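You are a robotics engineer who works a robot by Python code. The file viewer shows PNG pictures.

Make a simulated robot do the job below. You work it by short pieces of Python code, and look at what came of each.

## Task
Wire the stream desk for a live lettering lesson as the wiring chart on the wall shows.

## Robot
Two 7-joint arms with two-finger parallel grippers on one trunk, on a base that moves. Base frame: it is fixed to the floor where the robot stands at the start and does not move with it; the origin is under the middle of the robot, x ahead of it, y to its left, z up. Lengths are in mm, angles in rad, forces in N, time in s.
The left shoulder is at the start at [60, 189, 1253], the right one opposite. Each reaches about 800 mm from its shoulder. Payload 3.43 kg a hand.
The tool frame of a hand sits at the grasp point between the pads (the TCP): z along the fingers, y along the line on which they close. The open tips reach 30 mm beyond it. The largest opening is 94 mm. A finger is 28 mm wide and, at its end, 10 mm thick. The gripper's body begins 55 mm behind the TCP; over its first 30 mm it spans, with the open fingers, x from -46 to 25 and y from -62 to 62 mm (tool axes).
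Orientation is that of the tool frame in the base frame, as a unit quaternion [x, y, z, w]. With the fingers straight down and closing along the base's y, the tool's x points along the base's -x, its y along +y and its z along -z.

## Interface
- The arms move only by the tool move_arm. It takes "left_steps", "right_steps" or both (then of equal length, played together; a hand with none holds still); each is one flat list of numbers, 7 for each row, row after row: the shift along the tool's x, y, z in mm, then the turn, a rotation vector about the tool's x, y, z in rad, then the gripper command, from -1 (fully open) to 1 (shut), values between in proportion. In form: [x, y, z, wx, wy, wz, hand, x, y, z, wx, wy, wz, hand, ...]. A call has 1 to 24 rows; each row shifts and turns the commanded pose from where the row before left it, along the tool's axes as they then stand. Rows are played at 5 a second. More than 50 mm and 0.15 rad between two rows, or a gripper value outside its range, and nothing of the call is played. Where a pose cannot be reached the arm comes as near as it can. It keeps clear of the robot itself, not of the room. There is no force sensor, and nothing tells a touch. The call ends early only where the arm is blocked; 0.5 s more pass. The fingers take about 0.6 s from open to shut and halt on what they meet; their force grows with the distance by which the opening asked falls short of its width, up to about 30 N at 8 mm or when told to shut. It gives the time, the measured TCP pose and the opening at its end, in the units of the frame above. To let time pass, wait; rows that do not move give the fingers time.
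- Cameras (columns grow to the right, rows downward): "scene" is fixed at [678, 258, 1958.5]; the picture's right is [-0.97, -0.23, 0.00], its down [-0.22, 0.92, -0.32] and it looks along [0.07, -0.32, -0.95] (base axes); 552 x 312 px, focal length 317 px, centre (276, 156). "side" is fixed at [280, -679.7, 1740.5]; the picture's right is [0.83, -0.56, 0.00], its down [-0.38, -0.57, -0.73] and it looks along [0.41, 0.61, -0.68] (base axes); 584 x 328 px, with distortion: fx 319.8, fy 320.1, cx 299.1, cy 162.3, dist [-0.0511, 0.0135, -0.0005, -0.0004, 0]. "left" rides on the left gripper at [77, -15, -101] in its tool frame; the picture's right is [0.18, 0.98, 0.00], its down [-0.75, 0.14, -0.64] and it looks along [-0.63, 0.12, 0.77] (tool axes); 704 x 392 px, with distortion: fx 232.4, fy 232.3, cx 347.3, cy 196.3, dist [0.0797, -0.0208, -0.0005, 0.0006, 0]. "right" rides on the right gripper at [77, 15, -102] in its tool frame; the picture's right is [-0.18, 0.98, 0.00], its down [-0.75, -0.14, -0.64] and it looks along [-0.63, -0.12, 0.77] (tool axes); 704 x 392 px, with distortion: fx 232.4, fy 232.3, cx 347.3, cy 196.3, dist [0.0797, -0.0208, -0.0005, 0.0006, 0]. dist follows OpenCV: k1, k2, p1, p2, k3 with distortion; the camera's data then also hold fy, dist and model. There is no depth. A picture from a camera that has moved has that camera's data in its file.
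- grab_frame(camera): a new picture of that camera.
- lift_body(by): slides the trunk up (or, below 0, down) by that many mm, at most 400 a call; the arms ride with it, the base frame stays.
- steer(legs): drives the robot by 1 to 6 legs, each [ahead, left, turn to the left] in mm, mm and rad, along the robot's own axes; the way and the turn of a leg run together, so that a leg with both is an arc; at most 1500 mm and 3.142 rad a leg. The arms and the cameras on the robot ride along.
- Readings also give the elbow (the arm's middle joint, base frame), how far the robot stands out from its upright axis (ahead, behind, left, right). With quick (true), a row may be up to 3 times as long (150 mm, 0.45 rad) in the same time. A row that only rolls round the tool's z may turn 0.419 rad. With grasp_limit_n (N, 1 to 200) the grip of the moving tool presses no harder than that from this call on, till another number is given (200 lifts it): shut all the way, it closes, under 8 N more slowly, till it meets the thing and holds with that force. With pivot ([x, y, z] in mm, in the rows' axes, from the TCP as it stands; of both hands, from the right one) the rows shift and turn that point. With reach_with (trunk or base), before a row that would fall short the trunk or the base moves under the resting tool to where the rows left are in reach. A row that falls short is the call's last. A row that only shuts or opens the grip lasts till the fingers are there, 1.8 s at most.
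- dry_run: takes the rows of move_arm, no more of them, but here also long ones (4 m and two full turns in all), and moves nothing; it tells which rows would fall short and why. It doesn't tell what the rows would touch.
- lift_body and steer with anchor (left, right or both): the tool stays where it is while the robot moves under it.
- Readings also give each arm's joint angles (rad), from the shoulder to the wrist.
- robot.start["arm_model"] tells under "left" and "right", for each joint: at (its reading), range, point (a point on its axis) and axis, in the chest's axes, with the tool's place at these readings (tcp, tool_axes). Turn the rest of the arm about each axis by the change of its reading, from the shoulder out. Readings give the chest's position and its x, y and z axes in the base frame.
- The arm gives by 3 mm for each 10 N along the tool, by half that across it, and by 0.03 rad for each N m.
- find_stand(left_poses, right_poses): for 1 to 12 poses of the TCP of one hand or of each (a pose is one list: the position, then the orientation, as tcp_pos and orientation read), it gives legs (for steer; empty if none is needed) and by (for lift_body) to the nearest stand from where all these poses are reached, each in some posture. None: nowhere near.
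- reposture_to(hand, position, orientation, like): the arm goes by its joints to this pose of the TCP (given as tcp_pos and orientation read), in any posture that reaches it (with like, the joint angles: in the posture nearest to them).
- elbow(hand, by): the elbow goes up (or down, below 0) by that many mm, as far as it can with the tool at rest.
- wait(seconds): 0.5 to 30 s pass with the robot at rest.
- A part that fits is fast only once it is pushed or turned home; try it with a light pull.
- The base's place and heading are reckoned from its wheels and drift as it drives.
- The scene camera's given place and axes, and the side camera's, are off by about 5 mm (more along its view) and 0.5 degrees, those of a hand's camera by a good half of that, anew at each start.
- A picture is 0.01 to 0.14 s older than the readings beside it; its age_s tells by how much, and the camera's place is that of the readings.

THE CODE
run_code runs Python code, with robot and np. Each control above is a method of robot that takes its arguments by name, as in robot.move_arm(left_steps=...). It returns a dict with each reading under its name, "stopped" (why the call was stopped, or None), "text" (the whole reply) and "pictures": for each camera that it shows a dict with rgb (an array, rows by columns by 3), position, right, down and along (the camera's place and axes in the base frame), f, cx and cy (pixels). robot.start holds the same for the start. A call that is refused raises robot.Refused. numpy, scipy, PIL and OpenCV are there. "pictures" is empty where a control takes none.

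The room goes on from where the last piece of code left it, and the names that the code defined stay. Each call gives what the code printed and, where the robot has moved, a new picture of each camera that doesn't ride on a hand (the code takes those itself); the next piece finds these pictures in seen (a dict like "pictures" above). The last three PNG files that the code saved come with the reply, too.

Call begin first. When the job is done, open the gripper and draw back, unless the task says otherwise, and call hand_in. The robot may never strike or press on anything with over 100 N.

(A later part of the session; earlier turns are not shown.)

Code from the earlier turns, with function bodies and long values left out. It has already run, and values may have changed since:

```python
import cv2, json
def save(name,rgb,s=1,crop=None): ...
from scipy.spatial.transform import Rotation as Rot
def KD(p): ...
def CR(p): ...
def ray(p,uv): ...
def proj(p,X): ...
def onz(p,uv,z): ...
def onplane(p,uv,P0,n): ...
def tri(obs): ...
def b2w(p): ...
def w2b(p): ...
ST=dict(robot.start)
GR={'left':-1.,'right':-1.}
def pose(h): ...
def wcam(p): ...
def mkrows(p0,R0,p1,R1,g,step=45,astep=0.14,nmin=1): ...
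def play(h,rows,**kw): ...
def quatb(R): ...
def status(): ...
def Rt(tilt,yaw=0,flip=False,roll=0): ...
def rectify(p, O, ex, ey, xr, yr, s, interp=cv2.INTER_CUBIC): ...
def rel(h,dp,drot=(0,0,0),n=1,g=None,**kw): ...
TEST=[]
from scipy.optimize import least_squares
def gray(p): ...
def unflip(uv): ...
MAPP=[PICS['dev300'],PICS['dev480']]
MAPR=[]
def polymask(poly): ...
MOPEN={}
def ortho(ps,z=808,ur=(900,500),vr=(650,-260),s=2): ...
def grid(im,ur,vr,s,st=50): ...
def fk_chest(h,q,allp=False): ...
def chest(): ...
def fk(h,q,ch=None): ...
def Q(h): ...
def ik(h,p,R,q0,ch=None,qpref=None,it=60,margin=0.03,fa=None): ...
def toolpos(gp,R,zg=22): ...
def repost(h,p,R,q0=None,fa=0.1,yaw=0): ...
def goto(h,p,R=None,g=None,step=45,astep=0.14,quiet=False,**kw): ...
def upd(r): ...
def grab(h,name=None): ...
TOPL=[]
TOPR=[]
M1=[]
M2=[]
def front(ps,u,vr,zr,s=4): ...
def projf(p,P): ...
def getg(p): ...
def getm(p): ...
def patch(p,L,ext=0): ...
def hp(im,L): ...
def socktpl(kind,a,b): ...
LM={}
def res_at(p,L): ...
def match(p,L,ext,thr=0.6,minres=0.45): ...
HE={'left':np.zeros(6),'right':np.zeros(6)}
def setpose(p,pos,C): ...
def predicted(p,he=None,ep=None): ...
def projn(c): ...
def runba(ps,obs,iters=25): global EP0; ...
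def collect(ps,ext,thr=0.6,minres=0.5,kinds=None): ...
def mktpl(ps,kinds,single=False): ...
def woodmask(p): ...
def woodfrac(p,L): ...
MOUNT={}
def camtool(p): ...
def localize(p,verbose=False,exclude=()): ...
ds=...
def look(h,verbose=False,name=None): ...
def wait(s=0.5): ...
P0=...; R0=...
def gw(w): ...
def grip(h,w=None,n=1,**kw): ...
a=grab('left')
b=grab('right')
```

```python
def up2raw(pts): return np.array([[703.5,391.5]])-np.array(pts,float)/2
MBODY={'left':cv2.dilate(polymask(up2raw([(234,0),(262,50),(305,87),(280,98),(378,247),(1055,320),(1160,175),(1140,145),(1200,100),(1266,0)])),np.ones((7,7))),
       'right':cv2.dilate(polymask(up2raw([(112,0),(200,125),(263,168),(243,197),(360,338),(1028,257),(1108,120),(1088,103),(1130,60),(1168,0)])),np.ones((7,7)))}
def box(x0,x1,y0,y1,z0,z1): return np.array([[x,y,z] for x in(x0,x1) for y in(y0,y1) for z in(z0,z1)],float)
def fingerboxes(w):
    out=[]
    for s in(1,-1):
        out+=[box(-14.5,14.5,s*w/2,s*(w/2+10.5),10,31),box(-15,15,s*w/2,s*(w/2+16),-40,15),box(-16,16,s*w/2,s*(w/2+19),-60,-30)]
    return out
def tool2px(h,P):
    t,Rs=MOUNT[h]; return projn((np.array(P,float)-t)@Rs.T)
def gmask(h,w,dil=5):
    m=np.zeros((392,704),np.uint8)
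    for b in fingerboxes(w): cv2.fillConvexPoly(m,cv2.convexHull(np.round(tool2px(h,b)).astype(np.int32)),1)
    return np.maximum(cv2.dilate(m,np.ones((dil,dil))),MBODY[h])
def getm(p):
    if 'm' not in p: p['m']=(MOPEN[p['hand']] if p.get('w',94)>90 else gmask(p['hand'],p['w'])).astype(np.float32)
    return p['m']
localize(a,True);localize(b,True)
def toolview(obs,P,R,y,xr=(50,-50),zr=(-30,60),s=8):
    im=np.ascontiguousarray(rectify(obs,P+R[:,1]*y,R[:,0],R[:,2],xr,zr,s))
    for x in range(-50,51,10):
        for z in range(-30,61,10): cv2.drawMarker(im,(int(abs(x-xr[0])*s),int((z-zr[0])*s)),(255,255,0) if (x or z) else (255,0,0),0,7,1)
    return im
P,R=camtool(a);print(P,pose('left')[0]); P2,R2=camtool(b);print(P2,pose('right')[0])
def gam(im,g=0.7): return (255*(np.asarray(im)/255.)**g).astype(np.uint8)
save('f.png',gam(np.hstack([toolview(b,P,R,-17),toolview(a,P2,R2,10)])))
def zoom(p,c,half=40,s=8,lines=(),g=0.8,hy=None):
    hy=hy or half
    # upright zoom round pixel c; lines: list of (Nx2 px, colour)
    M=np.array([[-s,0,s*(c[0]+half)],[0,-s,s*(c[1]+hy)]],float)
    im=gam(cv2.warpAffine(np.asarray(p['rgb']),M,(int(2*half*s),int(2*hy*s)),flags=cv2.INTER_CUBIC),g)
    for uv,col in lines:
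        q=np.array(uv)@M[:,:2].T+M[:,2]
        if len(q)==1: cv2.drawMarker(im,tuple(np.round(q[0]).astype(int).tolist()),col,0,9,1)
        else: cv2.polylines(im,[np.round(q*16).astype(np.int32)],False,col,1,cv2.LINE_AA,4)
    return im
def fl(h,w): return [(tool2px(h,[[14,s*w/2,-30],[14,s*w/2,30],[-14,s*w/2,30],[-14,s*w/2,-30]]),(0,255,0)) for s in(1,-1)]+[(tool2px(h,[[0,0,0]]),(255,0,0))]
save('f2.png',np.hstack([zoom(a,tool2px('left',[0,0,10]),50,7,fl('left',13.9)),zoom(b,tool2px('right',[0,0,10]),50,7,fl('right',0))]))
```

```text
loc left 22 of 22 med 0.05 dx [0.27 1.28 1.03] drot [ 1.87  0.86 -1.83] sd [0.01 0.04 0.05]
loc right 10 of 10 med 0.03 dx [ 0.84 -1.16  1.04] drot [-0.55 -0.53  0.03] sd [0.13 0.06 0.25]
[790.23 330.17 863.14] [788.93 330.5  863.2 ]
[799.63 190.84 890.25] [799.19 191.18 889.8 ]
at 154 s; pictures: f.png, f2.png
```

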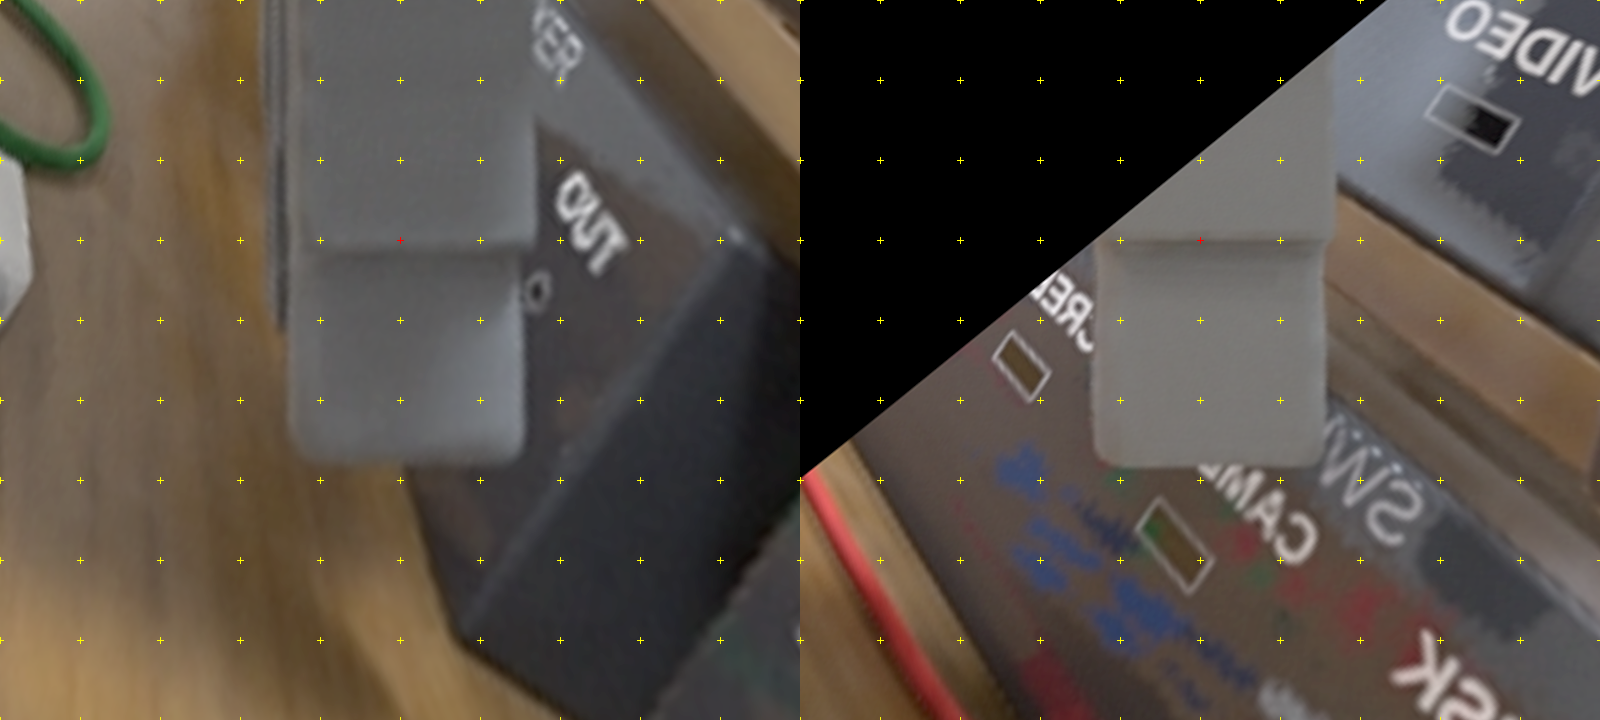

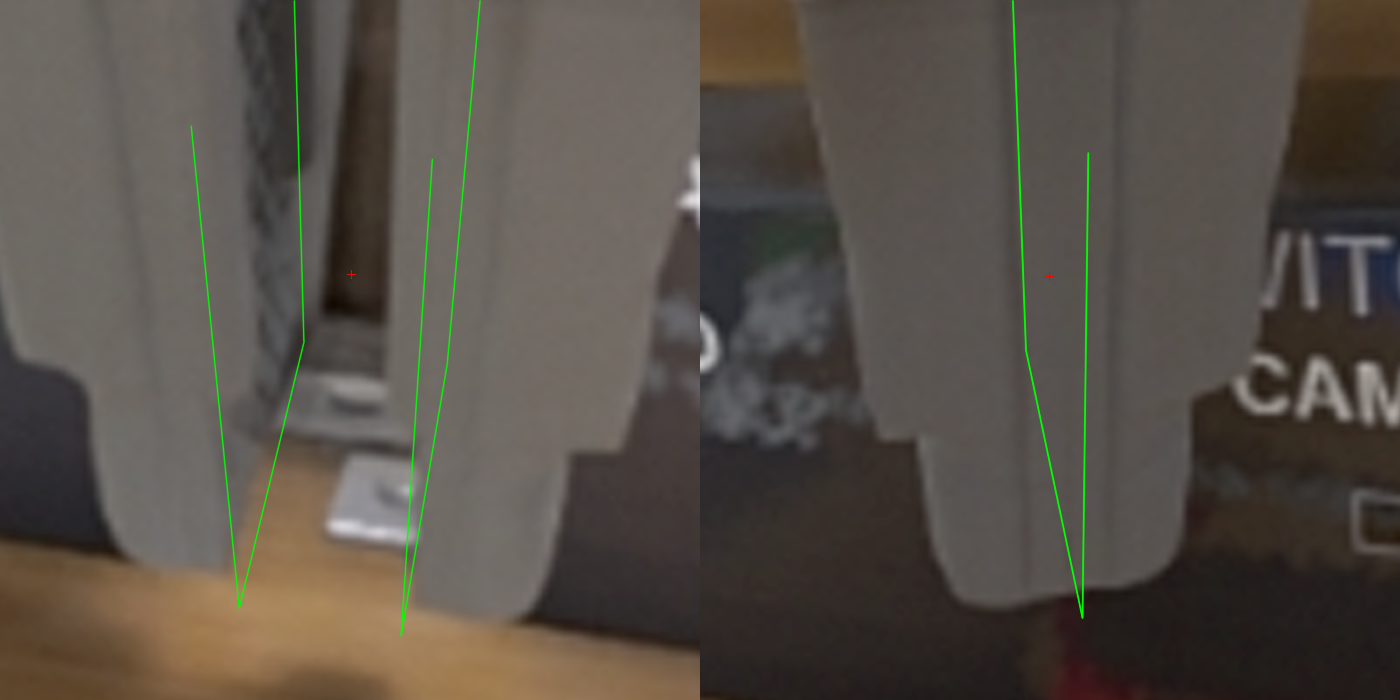

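```python
from scipy.spatial import ConvexHull
DIM={'a':dict(L=27,W=13,H=12,tl=14,tr=1.75),'p':dict(L=27,W=13,H=13,tl=9,tr=2.75),'u':dict(L=27,W=22,H=12,tl=10,tw=12,th=4.5),'h':dict(L=27,W=22,H=12,tl=10,tw=14,th=4.5)}
def colm(p,k):
    key='c'+k
    if key not in p:
        im=np.asarray(p['rgb']).astype(np.float32);R,G,B=im[...,0],im[...,1],im[...,2]
        p[key]={'a':G-0.65*R-0.35*B,'p':(R-2*G+B)*0.6,'h':(B-1.6*G+0.6*R)*1.0+0.3*(B-R),'u':B*0.6}[k]
    return p[key]
def silh(p,T,d,r=1.2,step=1.2):
    # contour points (plug frame) of the rounded body box and their outward normals in the picture
    P,R=T; o=R.T@(p['position']-P)
    cs=box(-d['L']+r,-r,-d['W']/2+r,d['W']/2-r,-d['H']/2+r,d['H']/2-r)
    uv=projf(p,P+cs@R.T); hv=ConvexHull(uv).vertices; cen=uv.mean(0)
    out=[];sg=[]
    sgn=np.array([[x,y,z] for x in(0,1) for y in(-1,1) for z in(-1,1)],float)
    for i,j in zip(hv,np.roll(hv,-1)):
        n=int(np.linalg.norm(uv[i]-uv[j])/step)
        if n<2: continue
        nn=np.cross(cs[i]-o,cs[j]-o);nn/=np.linalg.norm(nn)
        if nn@(cs[i]-cs.mean(0))<0: nn=-nn
        t=((np.arange(n)+.5)/n)[:,None]; e=uv[j]-uv[i];n2=np.array([e[1],-e[0]])/np.linalg.norm(e)
        if n2@(uv[i]-cen)<0:n2=-n2
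        out.append(np.hstack([sgn[i]*(1-t)+sgn[j]*t,np.tile(nn,(n,1)),np.tile(n2,(n,1))]))
    return np.vstack(out)
def spts(S,d,r=1.2): return np.c_[-d['L']+r+S[:,0]*(d['L']-2*r),S[:,1]*(d['W']/2-r),S[:,2]*(d['H']/2-r)]+S[:,3:6]*r
def cyl(x0,x1,r0,r1=None,n=16):
    a=np.arange(n)*2*np.pi/n; r1=r1 or r0
    return np.vstack([np.c_[np.full(n,x0),r0*np.cos(a),r0*np.sin(a)],np.c_[np.full(n,x1),r1*np.cos(a),r1*np.sin(a)]])
def tippts(d): return cyl(0,d['tl'],d['tr']) if 'tr' in d else box(0,d['tl'],-d['tw']/2,d['tw']/2,-d['th']/2,d['th']/2)
def hullmask(p,X,dil=0,m=None):
    if m is None: m=np.zeros((392,704),np.uint8)
    uv=projf(p,X)
    if (uv>-900).all():
        t=np.zeros((392,704),np.uint8);cv2.fillConvexPoly(t,cv2.convexHull(np.round(uv*8).astype(np.int32)),1,8,3)
        if dil:t=cv2.dilate(t,np.ones((dil,dil)))
        m|=t
    return m
def edges(p,k,T,d,rng,occ=None,thr=4):
    S=silh(p,T,d);P,R=T;uv=projf(p,P+spts(S,d)@R.T);n=S[:,6:8]
    m=hullmask(p,P+cyl(-d['L']-14,-d['L'],2.5,3.6)@R.T,3)
    if (R.T@(p['position']-P))[0]>-2 or k=='u': m=hullmask(p,P+tippts(d)@R.T,2,m)
    if occ is not None: m=m|(occ>0)
    ts=np.arange(-rng-1,rng+1.01,0.25);q=(uv[:,None]+ts[None,:,None]*n[:,None]).astype(np.float32)
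    pr=cv2.remap(colm(p,k),q[...,0],q[...,1],cv2.INTER_CUBIC,borderMode=cv2.BORDER_REPLICATE)
    from scipy.ndimage import gaussian_filter1d
    g=-gaussian_filter1d(pr,2.0,axis=1,order=1)*4
    w=np.exp(-0.5*(ts/(rng*1.0))**2); j=(g*w)[:,2:-2].argmax(1)+2; ii=np.arange(len(j))
    for _ in range(4): j=np.clip(j+(g[ii,j+1]>g[ii,j])-(g[ii,j-1]>g[ii,j])*(g[ii,j-1]>g[ii,j+1])*1,1,len(ts)-2)
    den=g[ii,j+1]+g[ii,j-1]-2*g[ii,j]; off=ts[j]+np.clip(-(g[ii,j+1]-g[ii,j-1])/2/np.minimum(den,-1e-6),-1,1)*0.25
    iu=np.round(uv).astype(int); ins=(iu[:,0]>2)&(iu[:,0]<701)&(iu[:,1]>2)&(iu[:,1]<389); iu=np.clip(iu,0,[703,391])
    ok=ins&(g[ii,j]>thr)&(m[iu[:,1],iu[:,0]]==0)&(np.abs(off)<rng)
    return S[ok],(uv+n*off[:,None])[ok]
def fitplug(views,k,mk,x0,prior,rngs=(5,3,2,1.5),occs=None,dimf=None):
    # mk(x)->(P,R) ; prior(x)->residuals ; dimf(x)->dims
    x=np.array(x0,float); dimf=dimf or (lambda x:DIM[k])
    for rng in rngs:
        E=[edges(p,k,mk(x),dimf(x),rng,(getm(p) if occs is None else occs[i])) for i,p in enumerate(views)]
        def f(x,raw=False):
            P,R=mk(x);d=dimf(x)
            r=np.concatenate([((projf(p,P+spts(S,d)@R.T)-uv)*S[:,6:8]).sum(1) for p,(S,uv) in zip(views,E)])
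            if raw:return r
            c=max(0.3,rng/5); return np.r_[np.sign(r)*np.sqrt(c*c*np.log1p(r*r/c/c))/0.4,prior(x)]
        s=least_squares(f,x);x=s.x
    r=f(x,True); sd=np.sqrt(np.diag(np.linalg.pinv(s.jac.T@s.jac)))
    return x,dict(n=[len(e[0]) for e in E],med=round(float(np.median(np.abs(r))),2) if len(r) else -1,sd=sd,E=E)
def Rz(a): return Rot.from_euler('z',a,degrees=True).as_matrix()
def pluglines(p,T,d):
    P,R=T;S=silh(p,T,d);uv=projf(p,P+spts(S,d)@R.T)
    t=projf(p,P+tippts(d)@R.T);hv=ConvexHull(t).vertices
    return [(np.vstack([uv,uv[:1]]),(255,255,0)),(t[np.r_[hv,hv[0]]],(0,255,255))]
def showplug(p,T,d,half=40,s=6,extra=(),hy=None): return zoom(p,projf(p,(T[0]-T[1][:,0]*10)[None])[0],half,s,pluglines(p,T,d)+list(extra),hy=hy)
for p in TOPL+TOPR: localize(p)
def vis(p,X): 
    uv=projf(p,np.array([X],float))[0]; return 25<uv[0]<680 and 20<uv[1]<372 and getm(p)[int(uv[1])-15:int(uv[1])+15,int(uv[0])-20:int(uv[0])+20].max()==0
rows=[]
for k,(u,v,yaw) in [('u',(755,375,96)),('p',(782,27,-90)),('h',(652,-140,-148)),('a',(583,510,165))]:
    vs=[p for p in M1+M2+MAPP+MAPR+[a,b] if vis(p,[u,v,810])]
    if len(vs)<3: vs+=[p for p in TOPL+TOPR if vis(p,[u,v,810])]
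    vs.sort(key=lambda p:np.linalg.norm(p['position']-[u,v,810]));vs=vs[:7]
    d0=DIM[k]
    dimf=lambda x:dict(d0,L=x[3],W=x[4],H=x[5]); mk=lambda x:(np.array([x[0],x[1],x[6]+x[5]/2]),Rz(x[2]))
    x0=np.array([u,v,yaw,d0['L'],d0['W'],d0['H'],804])
    x,info=fitplug(vs,k,mk,x0,lambda x:(x-x0)/[10,10,10,3,3,3,1],rngs=(8,6,4,3,2,1.5),dimf=dimf)
    print(k,x,info['n'],info['med'],info['sd'])
    ims=[showplug(p,mk(x),dimf(x),45,4) for p in vs[:4]]; ims+=[ims[0]*0]*(4-len(ims)); rows.append(np.hstack(ims))
save('plugs.png',np.vstack(rows))
```

```text
u [754.22 374.96  97.76  27.65  19.6   11.39 802.51] [135, 93, 119, 70, 67, 70, 41] 0.14 [0.04 0.05 0.1  0.04 0.05 0.06 0.06]
p [780.37  25.19 -92.23  27.22  12.21  11.23 802.81] [103, 115, 114, 68, 55, 85, 91] 0.12 [0.06 0.04 0.12 0.06 0.07 0.07 0.06]
h [ 650.17 -139.9  -147.11   27.37   19.59   11.29  803.57] [77, 43, 84, 114, 86, 56] 0.32 [0.06 0.1  0.29 0.09 0.11 0.11 0.09]
a [584.76 510.59 162.68  26.7   12.39  11.13 800.48] [52, 57, 69] 0.12 [0.09 0.1  0.34 0.29 0.14 0.22 0.16]
at 154 s; pictures: plugs.png
```

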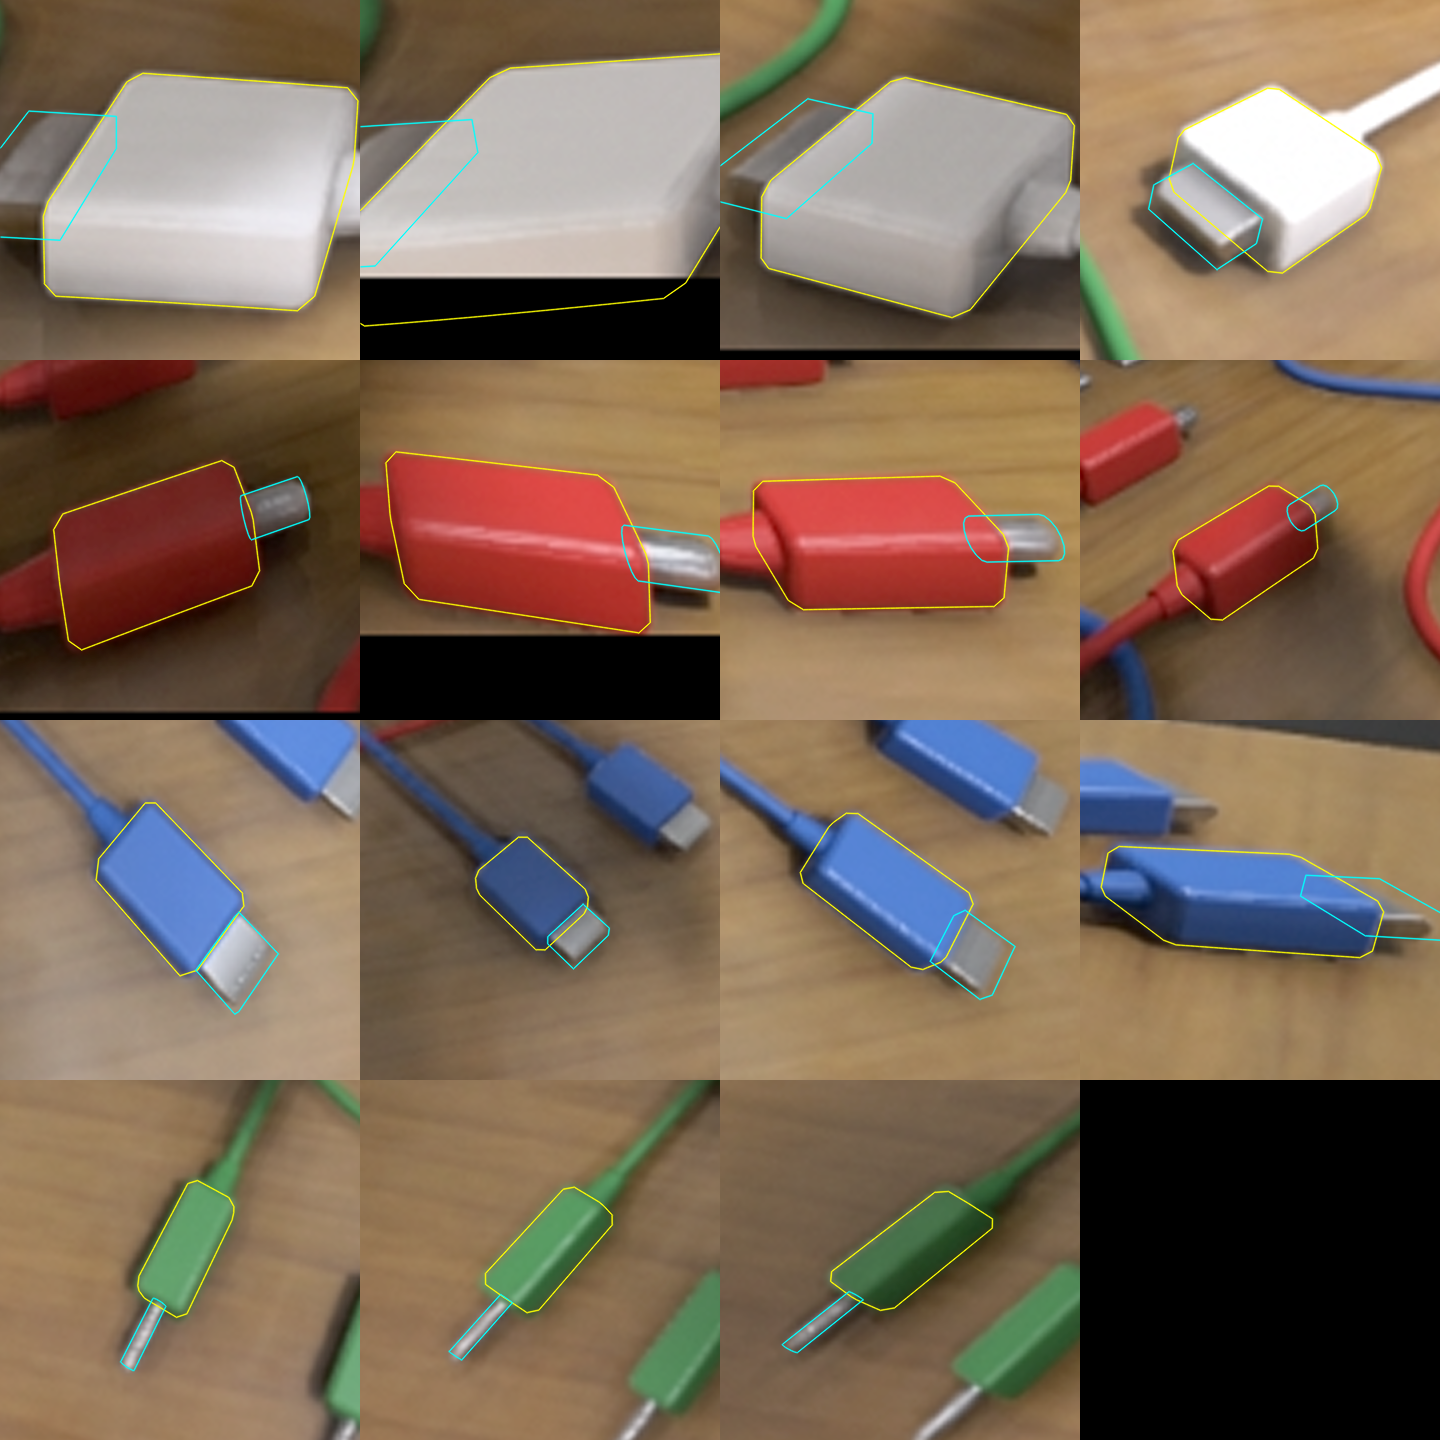

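```python
DIM={'a':dict(L=27.4,W=12.3,H=11.3,tl=14,tr=1.75),'p':dict(L=27.4,W=12.3,H=11.3,tl=9,tr=2.75),'u':dict(L=27.4,W=19.6,H=11.3,tl=9,tw=12,th=4.5),'h':dict(L=27.4,W=19.6,H=11.3,tl=9,tw=14,th=4.5)}
ZD=803.0;TILT=28
goto('right',[740,0,960],Rt(TILT,0),quiet=True)
goto('left',[790,540,870],Rt(TILT),g=gw(30),quiet=True)
goto('left',[790,540,842],Rt(TILT),quiet=True); wait()
P,R=camtool(look('left',True)); print(P)
cum=0;z0=P[2]
for i in range(9):
    rel('left',[0,0,-1.5]);cum-=1.5;wait(); P,R=camtool(look('left')); print(round(z0+cum,1),P,np.round(Rot.from_matrix(R@Rt(TILT).T).as_rotvec()*1000,1),pose('left')[0])
    if P[2]-(z0+cum)>2.0: break
rel('left',[0,0,40])
```

```text
loc left 3 of 3 med 0.03 dx [-0.1   0.07  0.22] drot [-0.22 -0.4  -2.49] sd [0.56 0.31 0.38]
[791.05 540.09 843.54]
842.0 [790.99 540.1  841.61] [ 1.8  1.5 -3.7] [790.84 539.89 841.9 ]
840.5 [790.79 540.04 839.25] [ 0.2  1.4 -2.1] [791.6  539.81 839.4 ]
839.0 [790.99 539.97 837.27] [ 1.   1.6 -2.1] [791.96 539.3  835.9 ]
837.5 [790.74 538.81 836.05] [ 0.6  0.5 -3. ] [790.82 539.26 836.3 ]
836.0 [790.64 538.21 833.82] [ 0.3  0.9 -5.3] [788.95 537.53 833.7 ]
834.5 [790.13 538.12 833.15] [ 0.5  1.4 -4.2] [788.76 537.47 833.  ]
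833.0 [789.65 538.88 833.38] [ 1.   1.5 -3.5] [790.57 539.08 833.  ]
831.5 [789.73 538.85 833.38] [ 1.   2.5 -3.4] [790.57 539.08 832.9 ]
830.0 [789.59 538.87 833.36] [ 1.3 -0.  -3.4] [790.57 539.08 832.9 ]
at 168 s; pictures: scene, side
```

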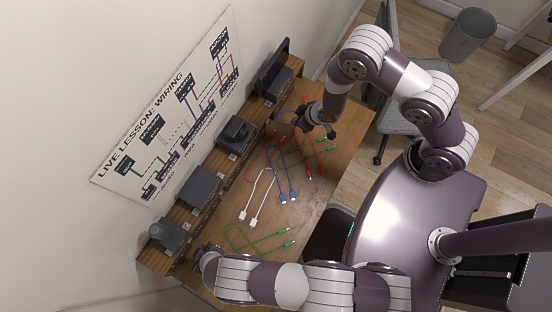

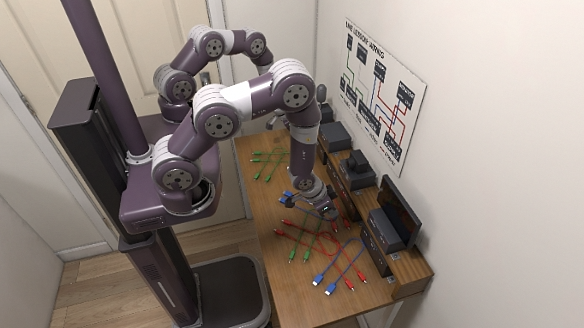

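```python
def angles(R,near=0):
    M=R@np.diag([-1.,1,-1])
    y,r,t=Rot.from_matrix(M).as_euler('ZXY',degrees=True)
    y+=360*np.round((near-y)/360); return -t,y,r
def curang(h):
    s=1 if h=='left' else -1; q=Q(h)
    return angles(pose(h)[1],np.degrees(s*(q[0]+q[4]+q[6])))
def pathrows(P0,R0,a0,wps,g,step=40,astep=0.13):
    rows=[];P,R,a=np.array(P0,float),R0,np.array(a0,float)
    for P1,a1 in wps:
        P1=np.array(P1,float);a1=np.array(list(a1)+[0]*(3-len(a1)),float)
        n=int(max(1,np.ceil(np.linalg.norm(P1-P)/step),np.ceil(np.radians(np.linalg.norm(a1-a))/astep)));Ps,as_=P.copy(),a.copy()
        for i in range(1,n+1):
            Pn=Ps+(P1-Ps)*i/n;an=as_+(a1-as_)*i/n;Rn=Rt(an[0],an[1],roll=an[2])
            rows.append(list(R.T@(Pn-P))+list(Rot.from_matrix(R.T@Rn).as_rotvec())+[g]);P,R,a=Pn,Rn,an
    return rows
def flat(rows): return [float(x) for r in rows for x in r]
def path(h,wps,g=None,step=40,astep=0.13,cur=None,quiet=True,check=True):
    if g is not None: GR[h]=g
    P0,R0=cur or pose(h); a0=angles(R0,curang(h)[1])
    rows=pathrows(P0,R0,a0,wps,GR[h],step,astep)
    if check:
        lr=pathrows(P0,R0,a0,wps,GR[h],step,astep) if len(rows)<=24 else pathrows(P0,R0,a0,wps,GR[h],120,0.4)
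        if len(lr)<=24:
            r=robot.dry_run(**{h+'_steps':flat(lr)})
            bad=[f'{k}: {r[k]}' for k in r if 'short' in k]
            if bad: raise RuntimeError('dry run: '+str(bad))
    for i in range(0,len(rows),24):
        r=upd(robot.move_arm(**{h+'_steps':flat(rows[i:i+24])}))
        short=[r[k] for k in r if 'out of reach' in k]
        if r['stopped'] or short: raise RuntimeError(f"fell short {r['stopped']} {short} at {pose(h)[0]} {curang(h)}")
    if not quiet: print(h,pose(h)[0],np.array(curang(h)),'w',ST[h+'_grip_width'],'q',Q(h),'t',ST['t'])
ZG=834.3;BACK=29.
def grasppos(u,v,yaw,dz=0): return np.array([u,v,ZG+dz])-Rz(yaw)[:,0]*BACK
def deskfit(p,k,u,v,yaw,rngs=(10,7,5,3,2,1.5),occ=None):
    mk=lambda x:(np.array([x[0],x[1],x[3]]),Rz(x[2])); x0=np.array([u,v,yaw,ZD+5.65])
    x,info=fitplug([p],k,mk,x0,lambda x:(x-x0)/[10,10,15,0.15],rngs=rngs,occs=occ)
    print('desk fit',x,info['n'],info['med'],info['sd']); return x,mk(x),info
def hover(h,k,u,v,yaw,dz=35,via=(),w=None,zsafe=900):
    P=pose(h)[0];a=curang(h);G=grasppos(u,v,yaw,dz)
    wps=([([P[0],P[1],zsafe],a)] if P[2]<zsafe-5 else [])+list(via)+[([G[0],G[1],max(zsafe,G[2])],(TILT,yaw)),(G,(TILT,yaw))]
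    path(h,wps,g=gw(w or DIM[k]['W']+18),quiet=False); wait()
    p=look(h); x,T,info=deskfit(p,k,u,v,yaw)
    save('h.png',np.hstack([np.asarray(p['rgb'])[::-1,::-1],showplug(p,T,DIM[k],49,4)]),1.5)
    return p,x
p,x=hover('left','a',584,510,163,via=[([700,500,920],(TILT,80))])
```

```text
left [615.62 504.8  868.8 ] [ 28.24 163.32   0.22] w 29.9 q [ 0.24  1.1   0.34  1.59  2.69 -0.59 -0.11] t 174.8
desk fit [583.89 509.66 163.74 808.64] [67] 0.17 [0.25 0.11 0.33 0.15]
at 175 s; pictures: scene, side, h.png
```

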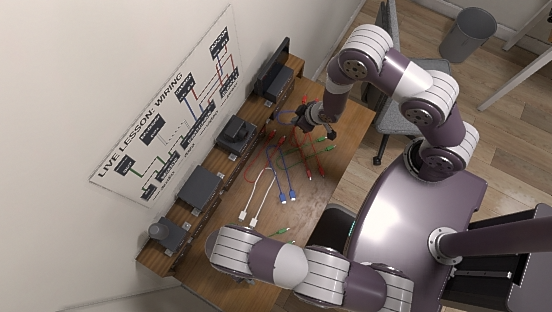

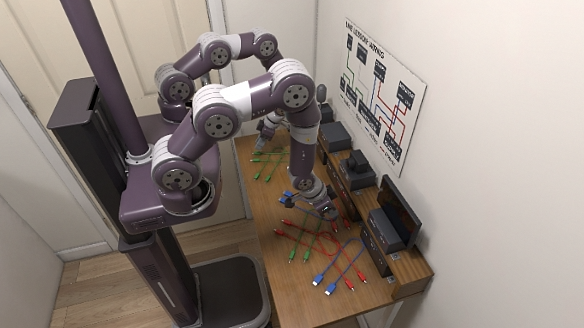

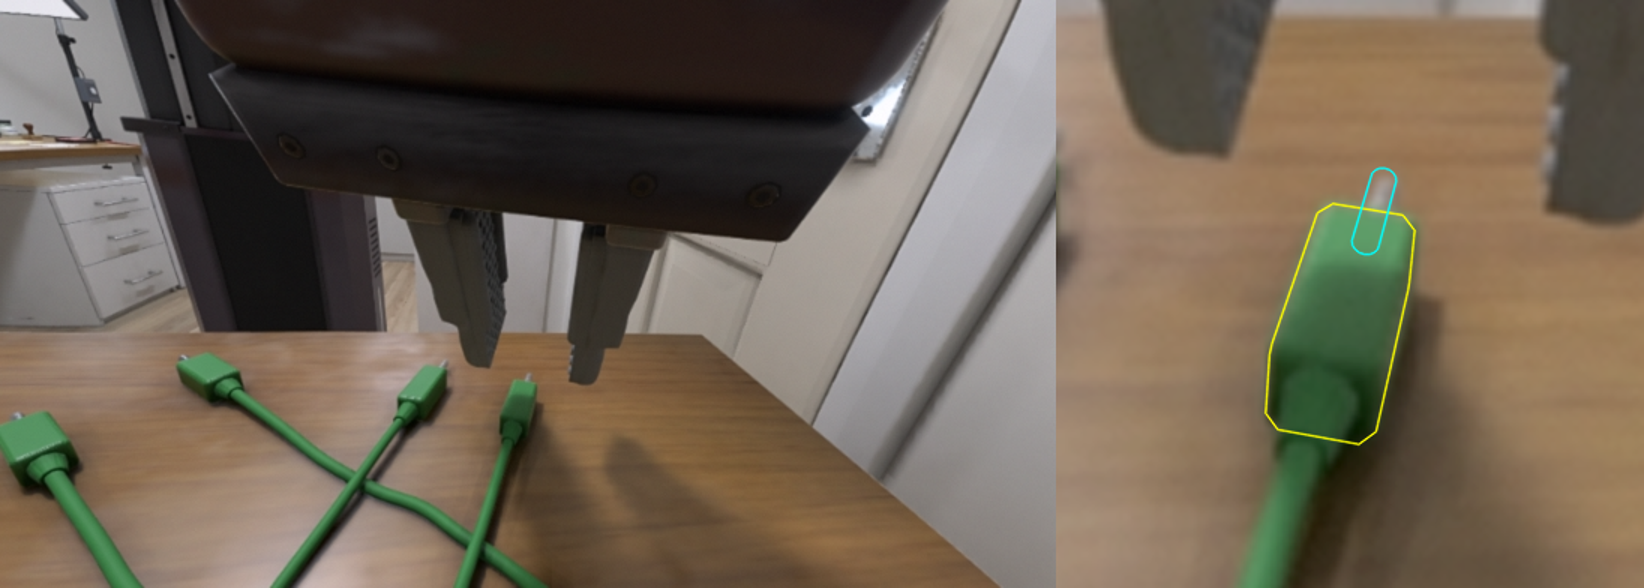

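```python
def fingerocc(h,w,dil=3):
    m=np.zeros((392,704),np.uint8)
    for s in(1,-1):
        pts=[[x,s*y,z] for x,z in[(13.5,-40),(13.5,25),(11,28),(-12.5,28),(-15,25),(-15,-40)] for y in(w/2,w/2+9)]
        cv2.fillConvexPoly(m,cv2.convexHull(np.round(tool2px(h,pts)*8).astype(np.int32)),1,8,3)
    return cv2.dilate(m,np.ones((dil,dil))) if dil>1 else m
def intool(p,T):
    P,R=camtool(p); return R.T@(T[0]-P),R.T@T[1]
def fromtool(PR,Tt): return PR[0]+PR[1]@Tt[0],PR[1]@Tt[1]
HOLD={}
def descend(h,k,p,x,dzfin=0):
    cur=camtool(p)
    path(h,[(grasppos(*x[:3],dz=dzfin+3),(TILT,x[2]))],cur=cur,step=12); wait()
    p=look(h); x,T,info=deskfit(p,k,*x[:3],rngs=(5,3,2,1.5),occ=[fingerocc(h,ST[h+'_grip_width'])])
    cur=camtool(p); e=Rz(x[2]).T@(grasppos(*x[:3],dz=dzfin)-cur[0]); print('to go (along, left, up)',e)
    path(h,[(grasppos(*x[:3],dz=dzfin),(TILT,x[2]))],cur=cur,check=False); wait()
    p=look(h); x,T,info=deskfit(p,k,*x[:3],rngs=(4,3,2,1.5),occ=[fingerocc(h,ST[h+'_grip_width'])])
    cur=camtool(p); e=Rz(x[2]).T@(grasppos(*x[:3],dz=dzfin)-cur[0]); print('left over',e,'yaw',x[2]-angles(cur[1],x[2])[1])
    return p,x,T
def mkhold(x): # x: along, left, up, pitch, yaw, roll in the level hand frame
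    R0=Rt(TILT); return R0.T@np.array(x[:3]),R0.T@Rot.from_euler('YZX',[-x[3],x[4],x[5]],degrees=True).as_matrix()
def holdfit(p,k,x0,sig=(1.0,0.7,1.5,6,1,1),others=(),rngs=(5,3,2,1.5)):
    h=p['hand'];PR=camtool(p);x0=np.array(x0,float)
    occs=[fingerocc(h,p['w'])]
    for o in others:
        m=getm(o).astype(np.uint8).copy()
        s=np.sign((PR[1].T@(o['position']-PR[0]))[1]); w=p['w']
        pts=np.array([[x,s*y,z] for x,z in[(13.5,-40),(13.5,25),(11,28),(-12.5,28),(-15,25),(-15,-40)] for y in(w/2,w/2+10)])
        occs.append(hullmask(o,PR[0]+pts@PR[1].T,3,m))
    x,info=fitplug([p]+list(others),k,lambda x:fromtool(PR,mkhold(x)),x0,lambda x:(x-x0)/np.array(sig),rngs=rngs,occs=occs)
    print('hold fit',x,info['n'],info['med'],info['sd']); return x,fromtool(PR,mkhold(x)),info
def epts(info,i): return [(uv[None],(255,0,255)) for uv in info['E'][i][1][::3]]
p,x,T=descend('left','a',p,x)
im1=showplug(p,T,DIM['a'],45,6)
print('closed',grip('left')); wait()
p2=look('left'); tt=intool(p,T); x0=np.r_[Rt(TILT)@tt[0],0,0,0];x0[1]=0;print(x0)
hx,T2,info=holdfit(p2,'a',x0)
save('h.png',np.hstack([im1,showplug(p2,T2,DIM['a'],45,6,epts(info,0)),zoom(p2,projf(p2,(T2[0]-T2[1][:,0]*10)[None])[0],45,6)]))
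```

```text
desk fit [584.3  510.16 163.45 808.64] [66] 0.28 [0.31 0.14 0.35 0.15]
to go (along, left, up) [-2.15 -0.34 -2.98]
desk fit [583.57 509.93 163.92 808.61] [57] 0.32 [0.34 0.15 0.39 0.15]
left over [ 0.23  0.04 -0.22] yaw 0.266101246677664
closed 11.8
[ 29.25   0.   -25.9    0.     0.     0.  ]
hold fit [ 29.18  -0.   -26.2    0.29  -0.06   0.11] [7] 0.08 [0.95 0.7  0.59 5.85 1.   0.98]
at 179 s; pictures: scene, side, h.png
```

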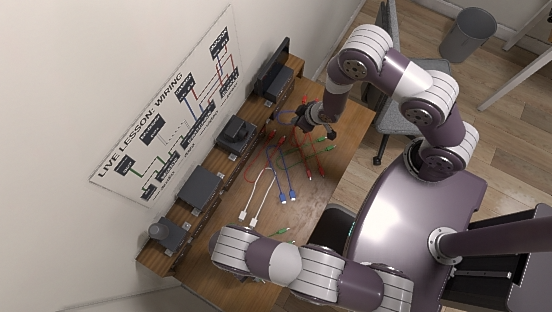

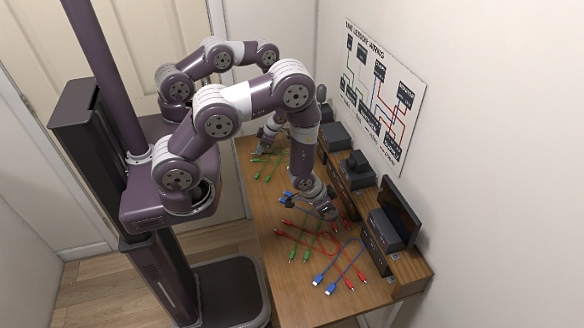

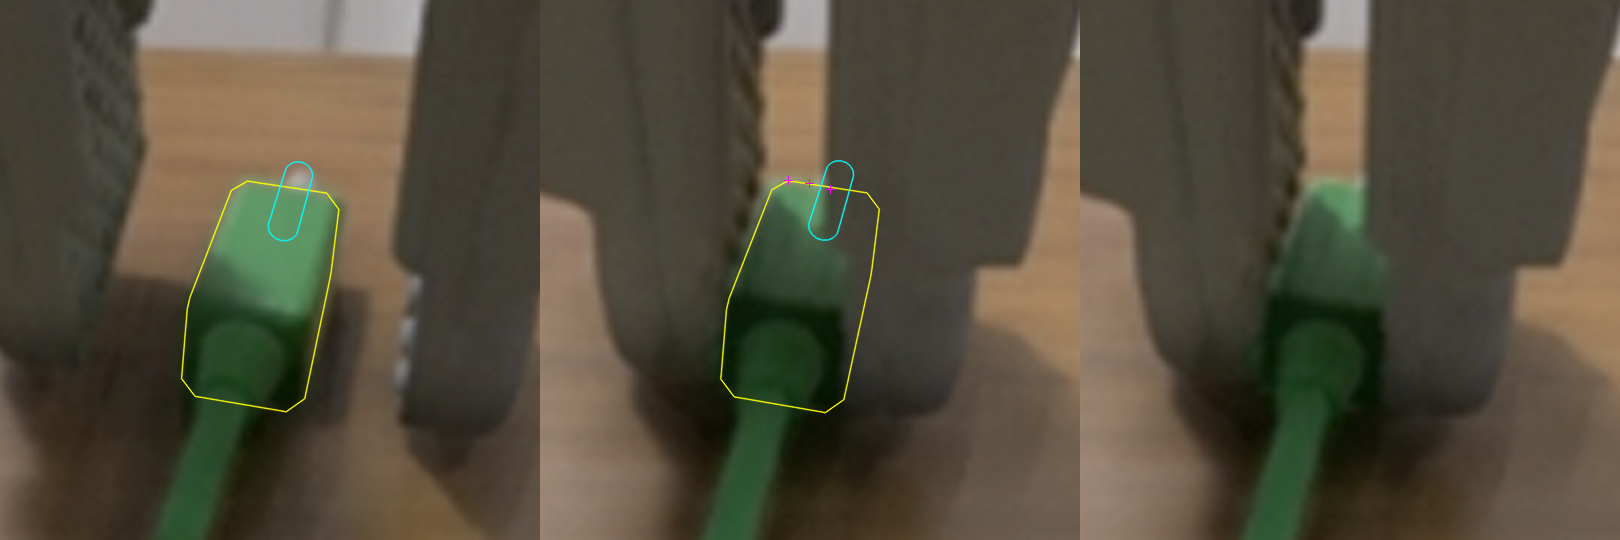

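```python
HOLD['left']=hx
P=pose('left')[0]
path('left',[(P+[0,0,30],(TILT,163)),([670,510,890],(TILT,90))],step=20,astep=0.1,quiet=False); 
a=grab('left'); s1=robot.grab_frame(camera='side')['pictures']['side']['rgb']
path('left',[([770,481,871],(TILT,0))],step=20,astep=0.1,quiet=False); wait()
b=look('left',True); s2=robot.grab_frame(camera='side')['pictures']['side']['rgb']
save('h.png',np.hstack([a['rgb'][::-1,::-1],b['rgb'][::-1,::-1]]),1.3)
save('s.png',np.hstack([s1[100:220,210:350],s2[100:220,210:350]]),5)
```

```text
left [670.  507.9 889.1] [27.8  90.31 -0.04] w 11.7 q [ 0.08  0.85  0.63  1.64  1.52 -0.48 -0.04] t 182.4
left [769.84 482.92 872.5 ] [28.13 -0.06 -0.22] w 11.7 q [ 0.29  0.81  0.84  1.38 -0.39 -0.38  0.1 ] t 186.0
loc left 9 of 9 med 0.05 dx [0.08 0.08 0.39] drot [-0.61 -0.58  0.12] sd [0.11 0.09 0.3 ]
at 186 s; pictures: scene, side, h.png, s.png
```

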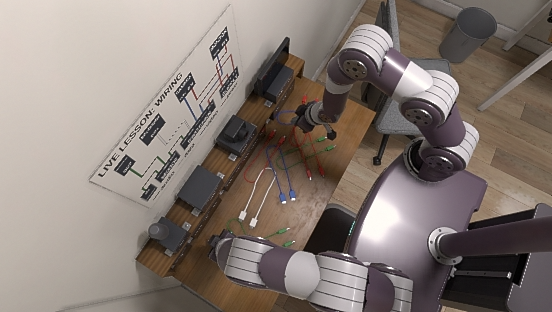

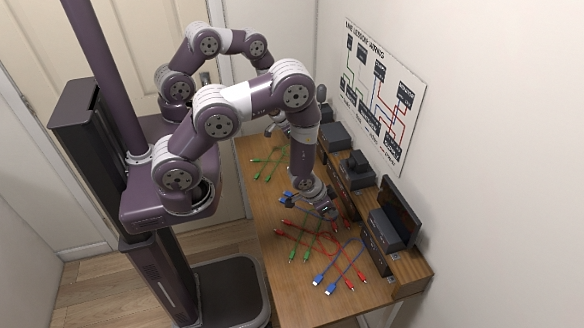

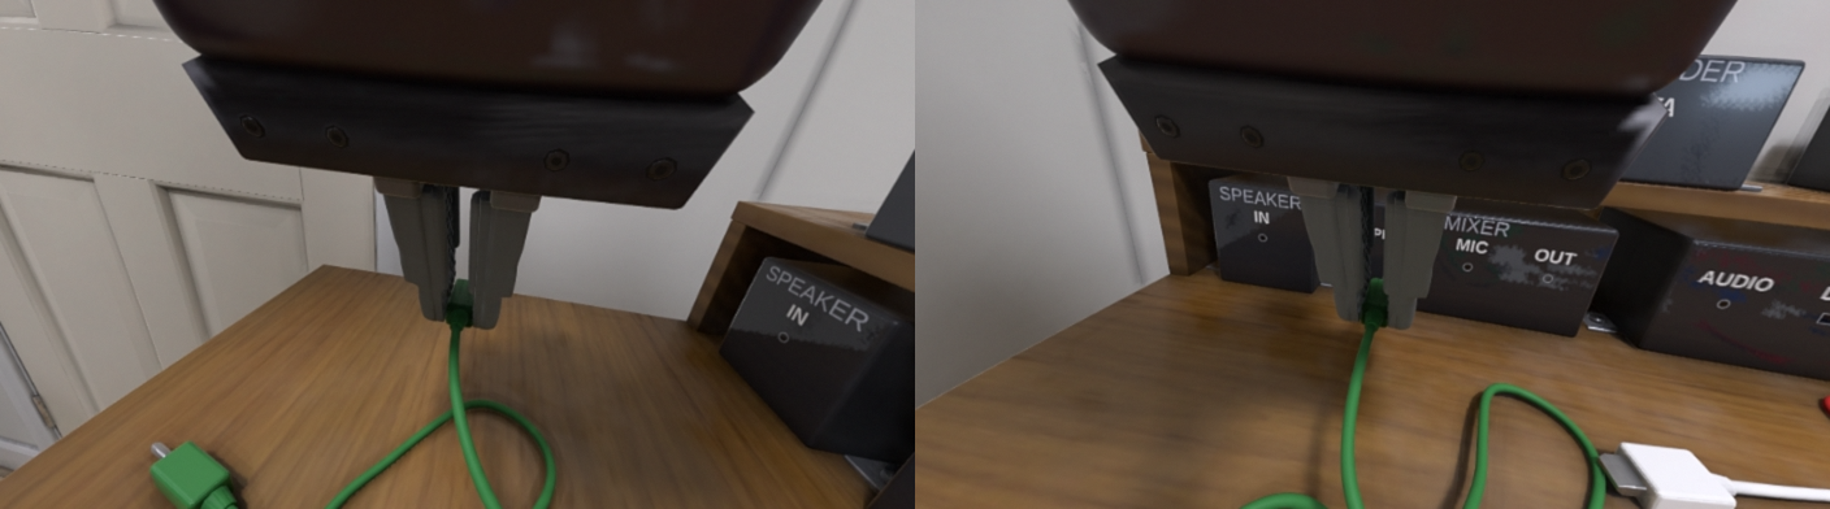

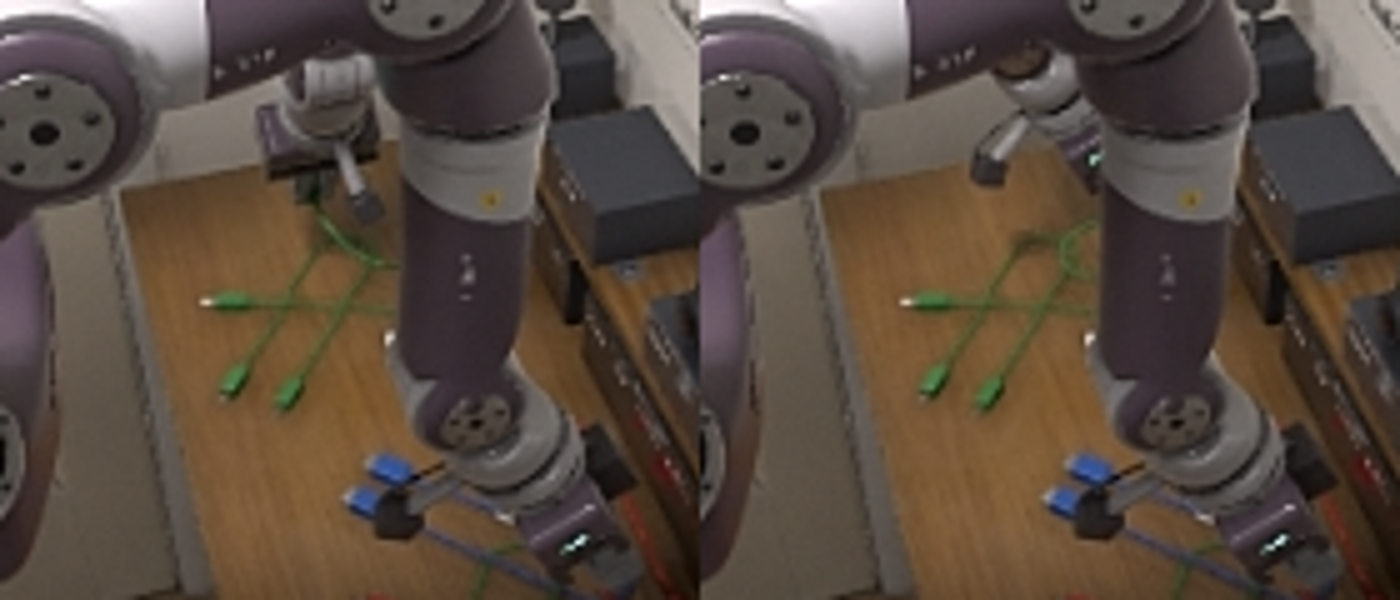

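```python
path('left',[([790,481,871],(TILT,0))])
path('right',[([770,200,930],(TILT,40)),([812,350,880],(TILT,40))],quiet=False); wait()
a=look('left',True);b=look('right',True)
hx,T,info=holdfit(a,'a',HOLD['left'],others=[b])
save('r.png',b['rgb'][::-1,::-1],2)
save('h.png',np.hstack([showplug(a,T,DIM['a'],45,6,epts(info,0)),showplug(b,T,DIM['a'],45,6,epts(info,1)),zoom(b,projf(b,(T[0]-T[1][:,0]*10)[None])[0],45,6)]))
```

```text
right [813.54 351.87 881.8 ] [28.51 40.1   0.22] w 0.0 q [-0.62  1.51 -0.21  1.36 -1.13 -0.04  1.07] t 191.0
loc left 8 of 8 med 0.02 dx [-0.37  0.4  -1.02] drot [-0.68  1.28 -3.7 ] sd [0.1  0.07 0.26]
loc right 8 of 8 med 0.02 dx [-0.03 -1.73  0.6 ] drot [-0.07 -0.43  0.76] sd [0.13 0.08 0.19]
hold fit [ 29.98  -0.31 -26.38   0.34   0.25   0.13] [6, 18] 0.08 [0.35 0.52 0.26 1.07 0.96 0.92]
at 192 s; pictures: scene, side, r.png, h.png
```

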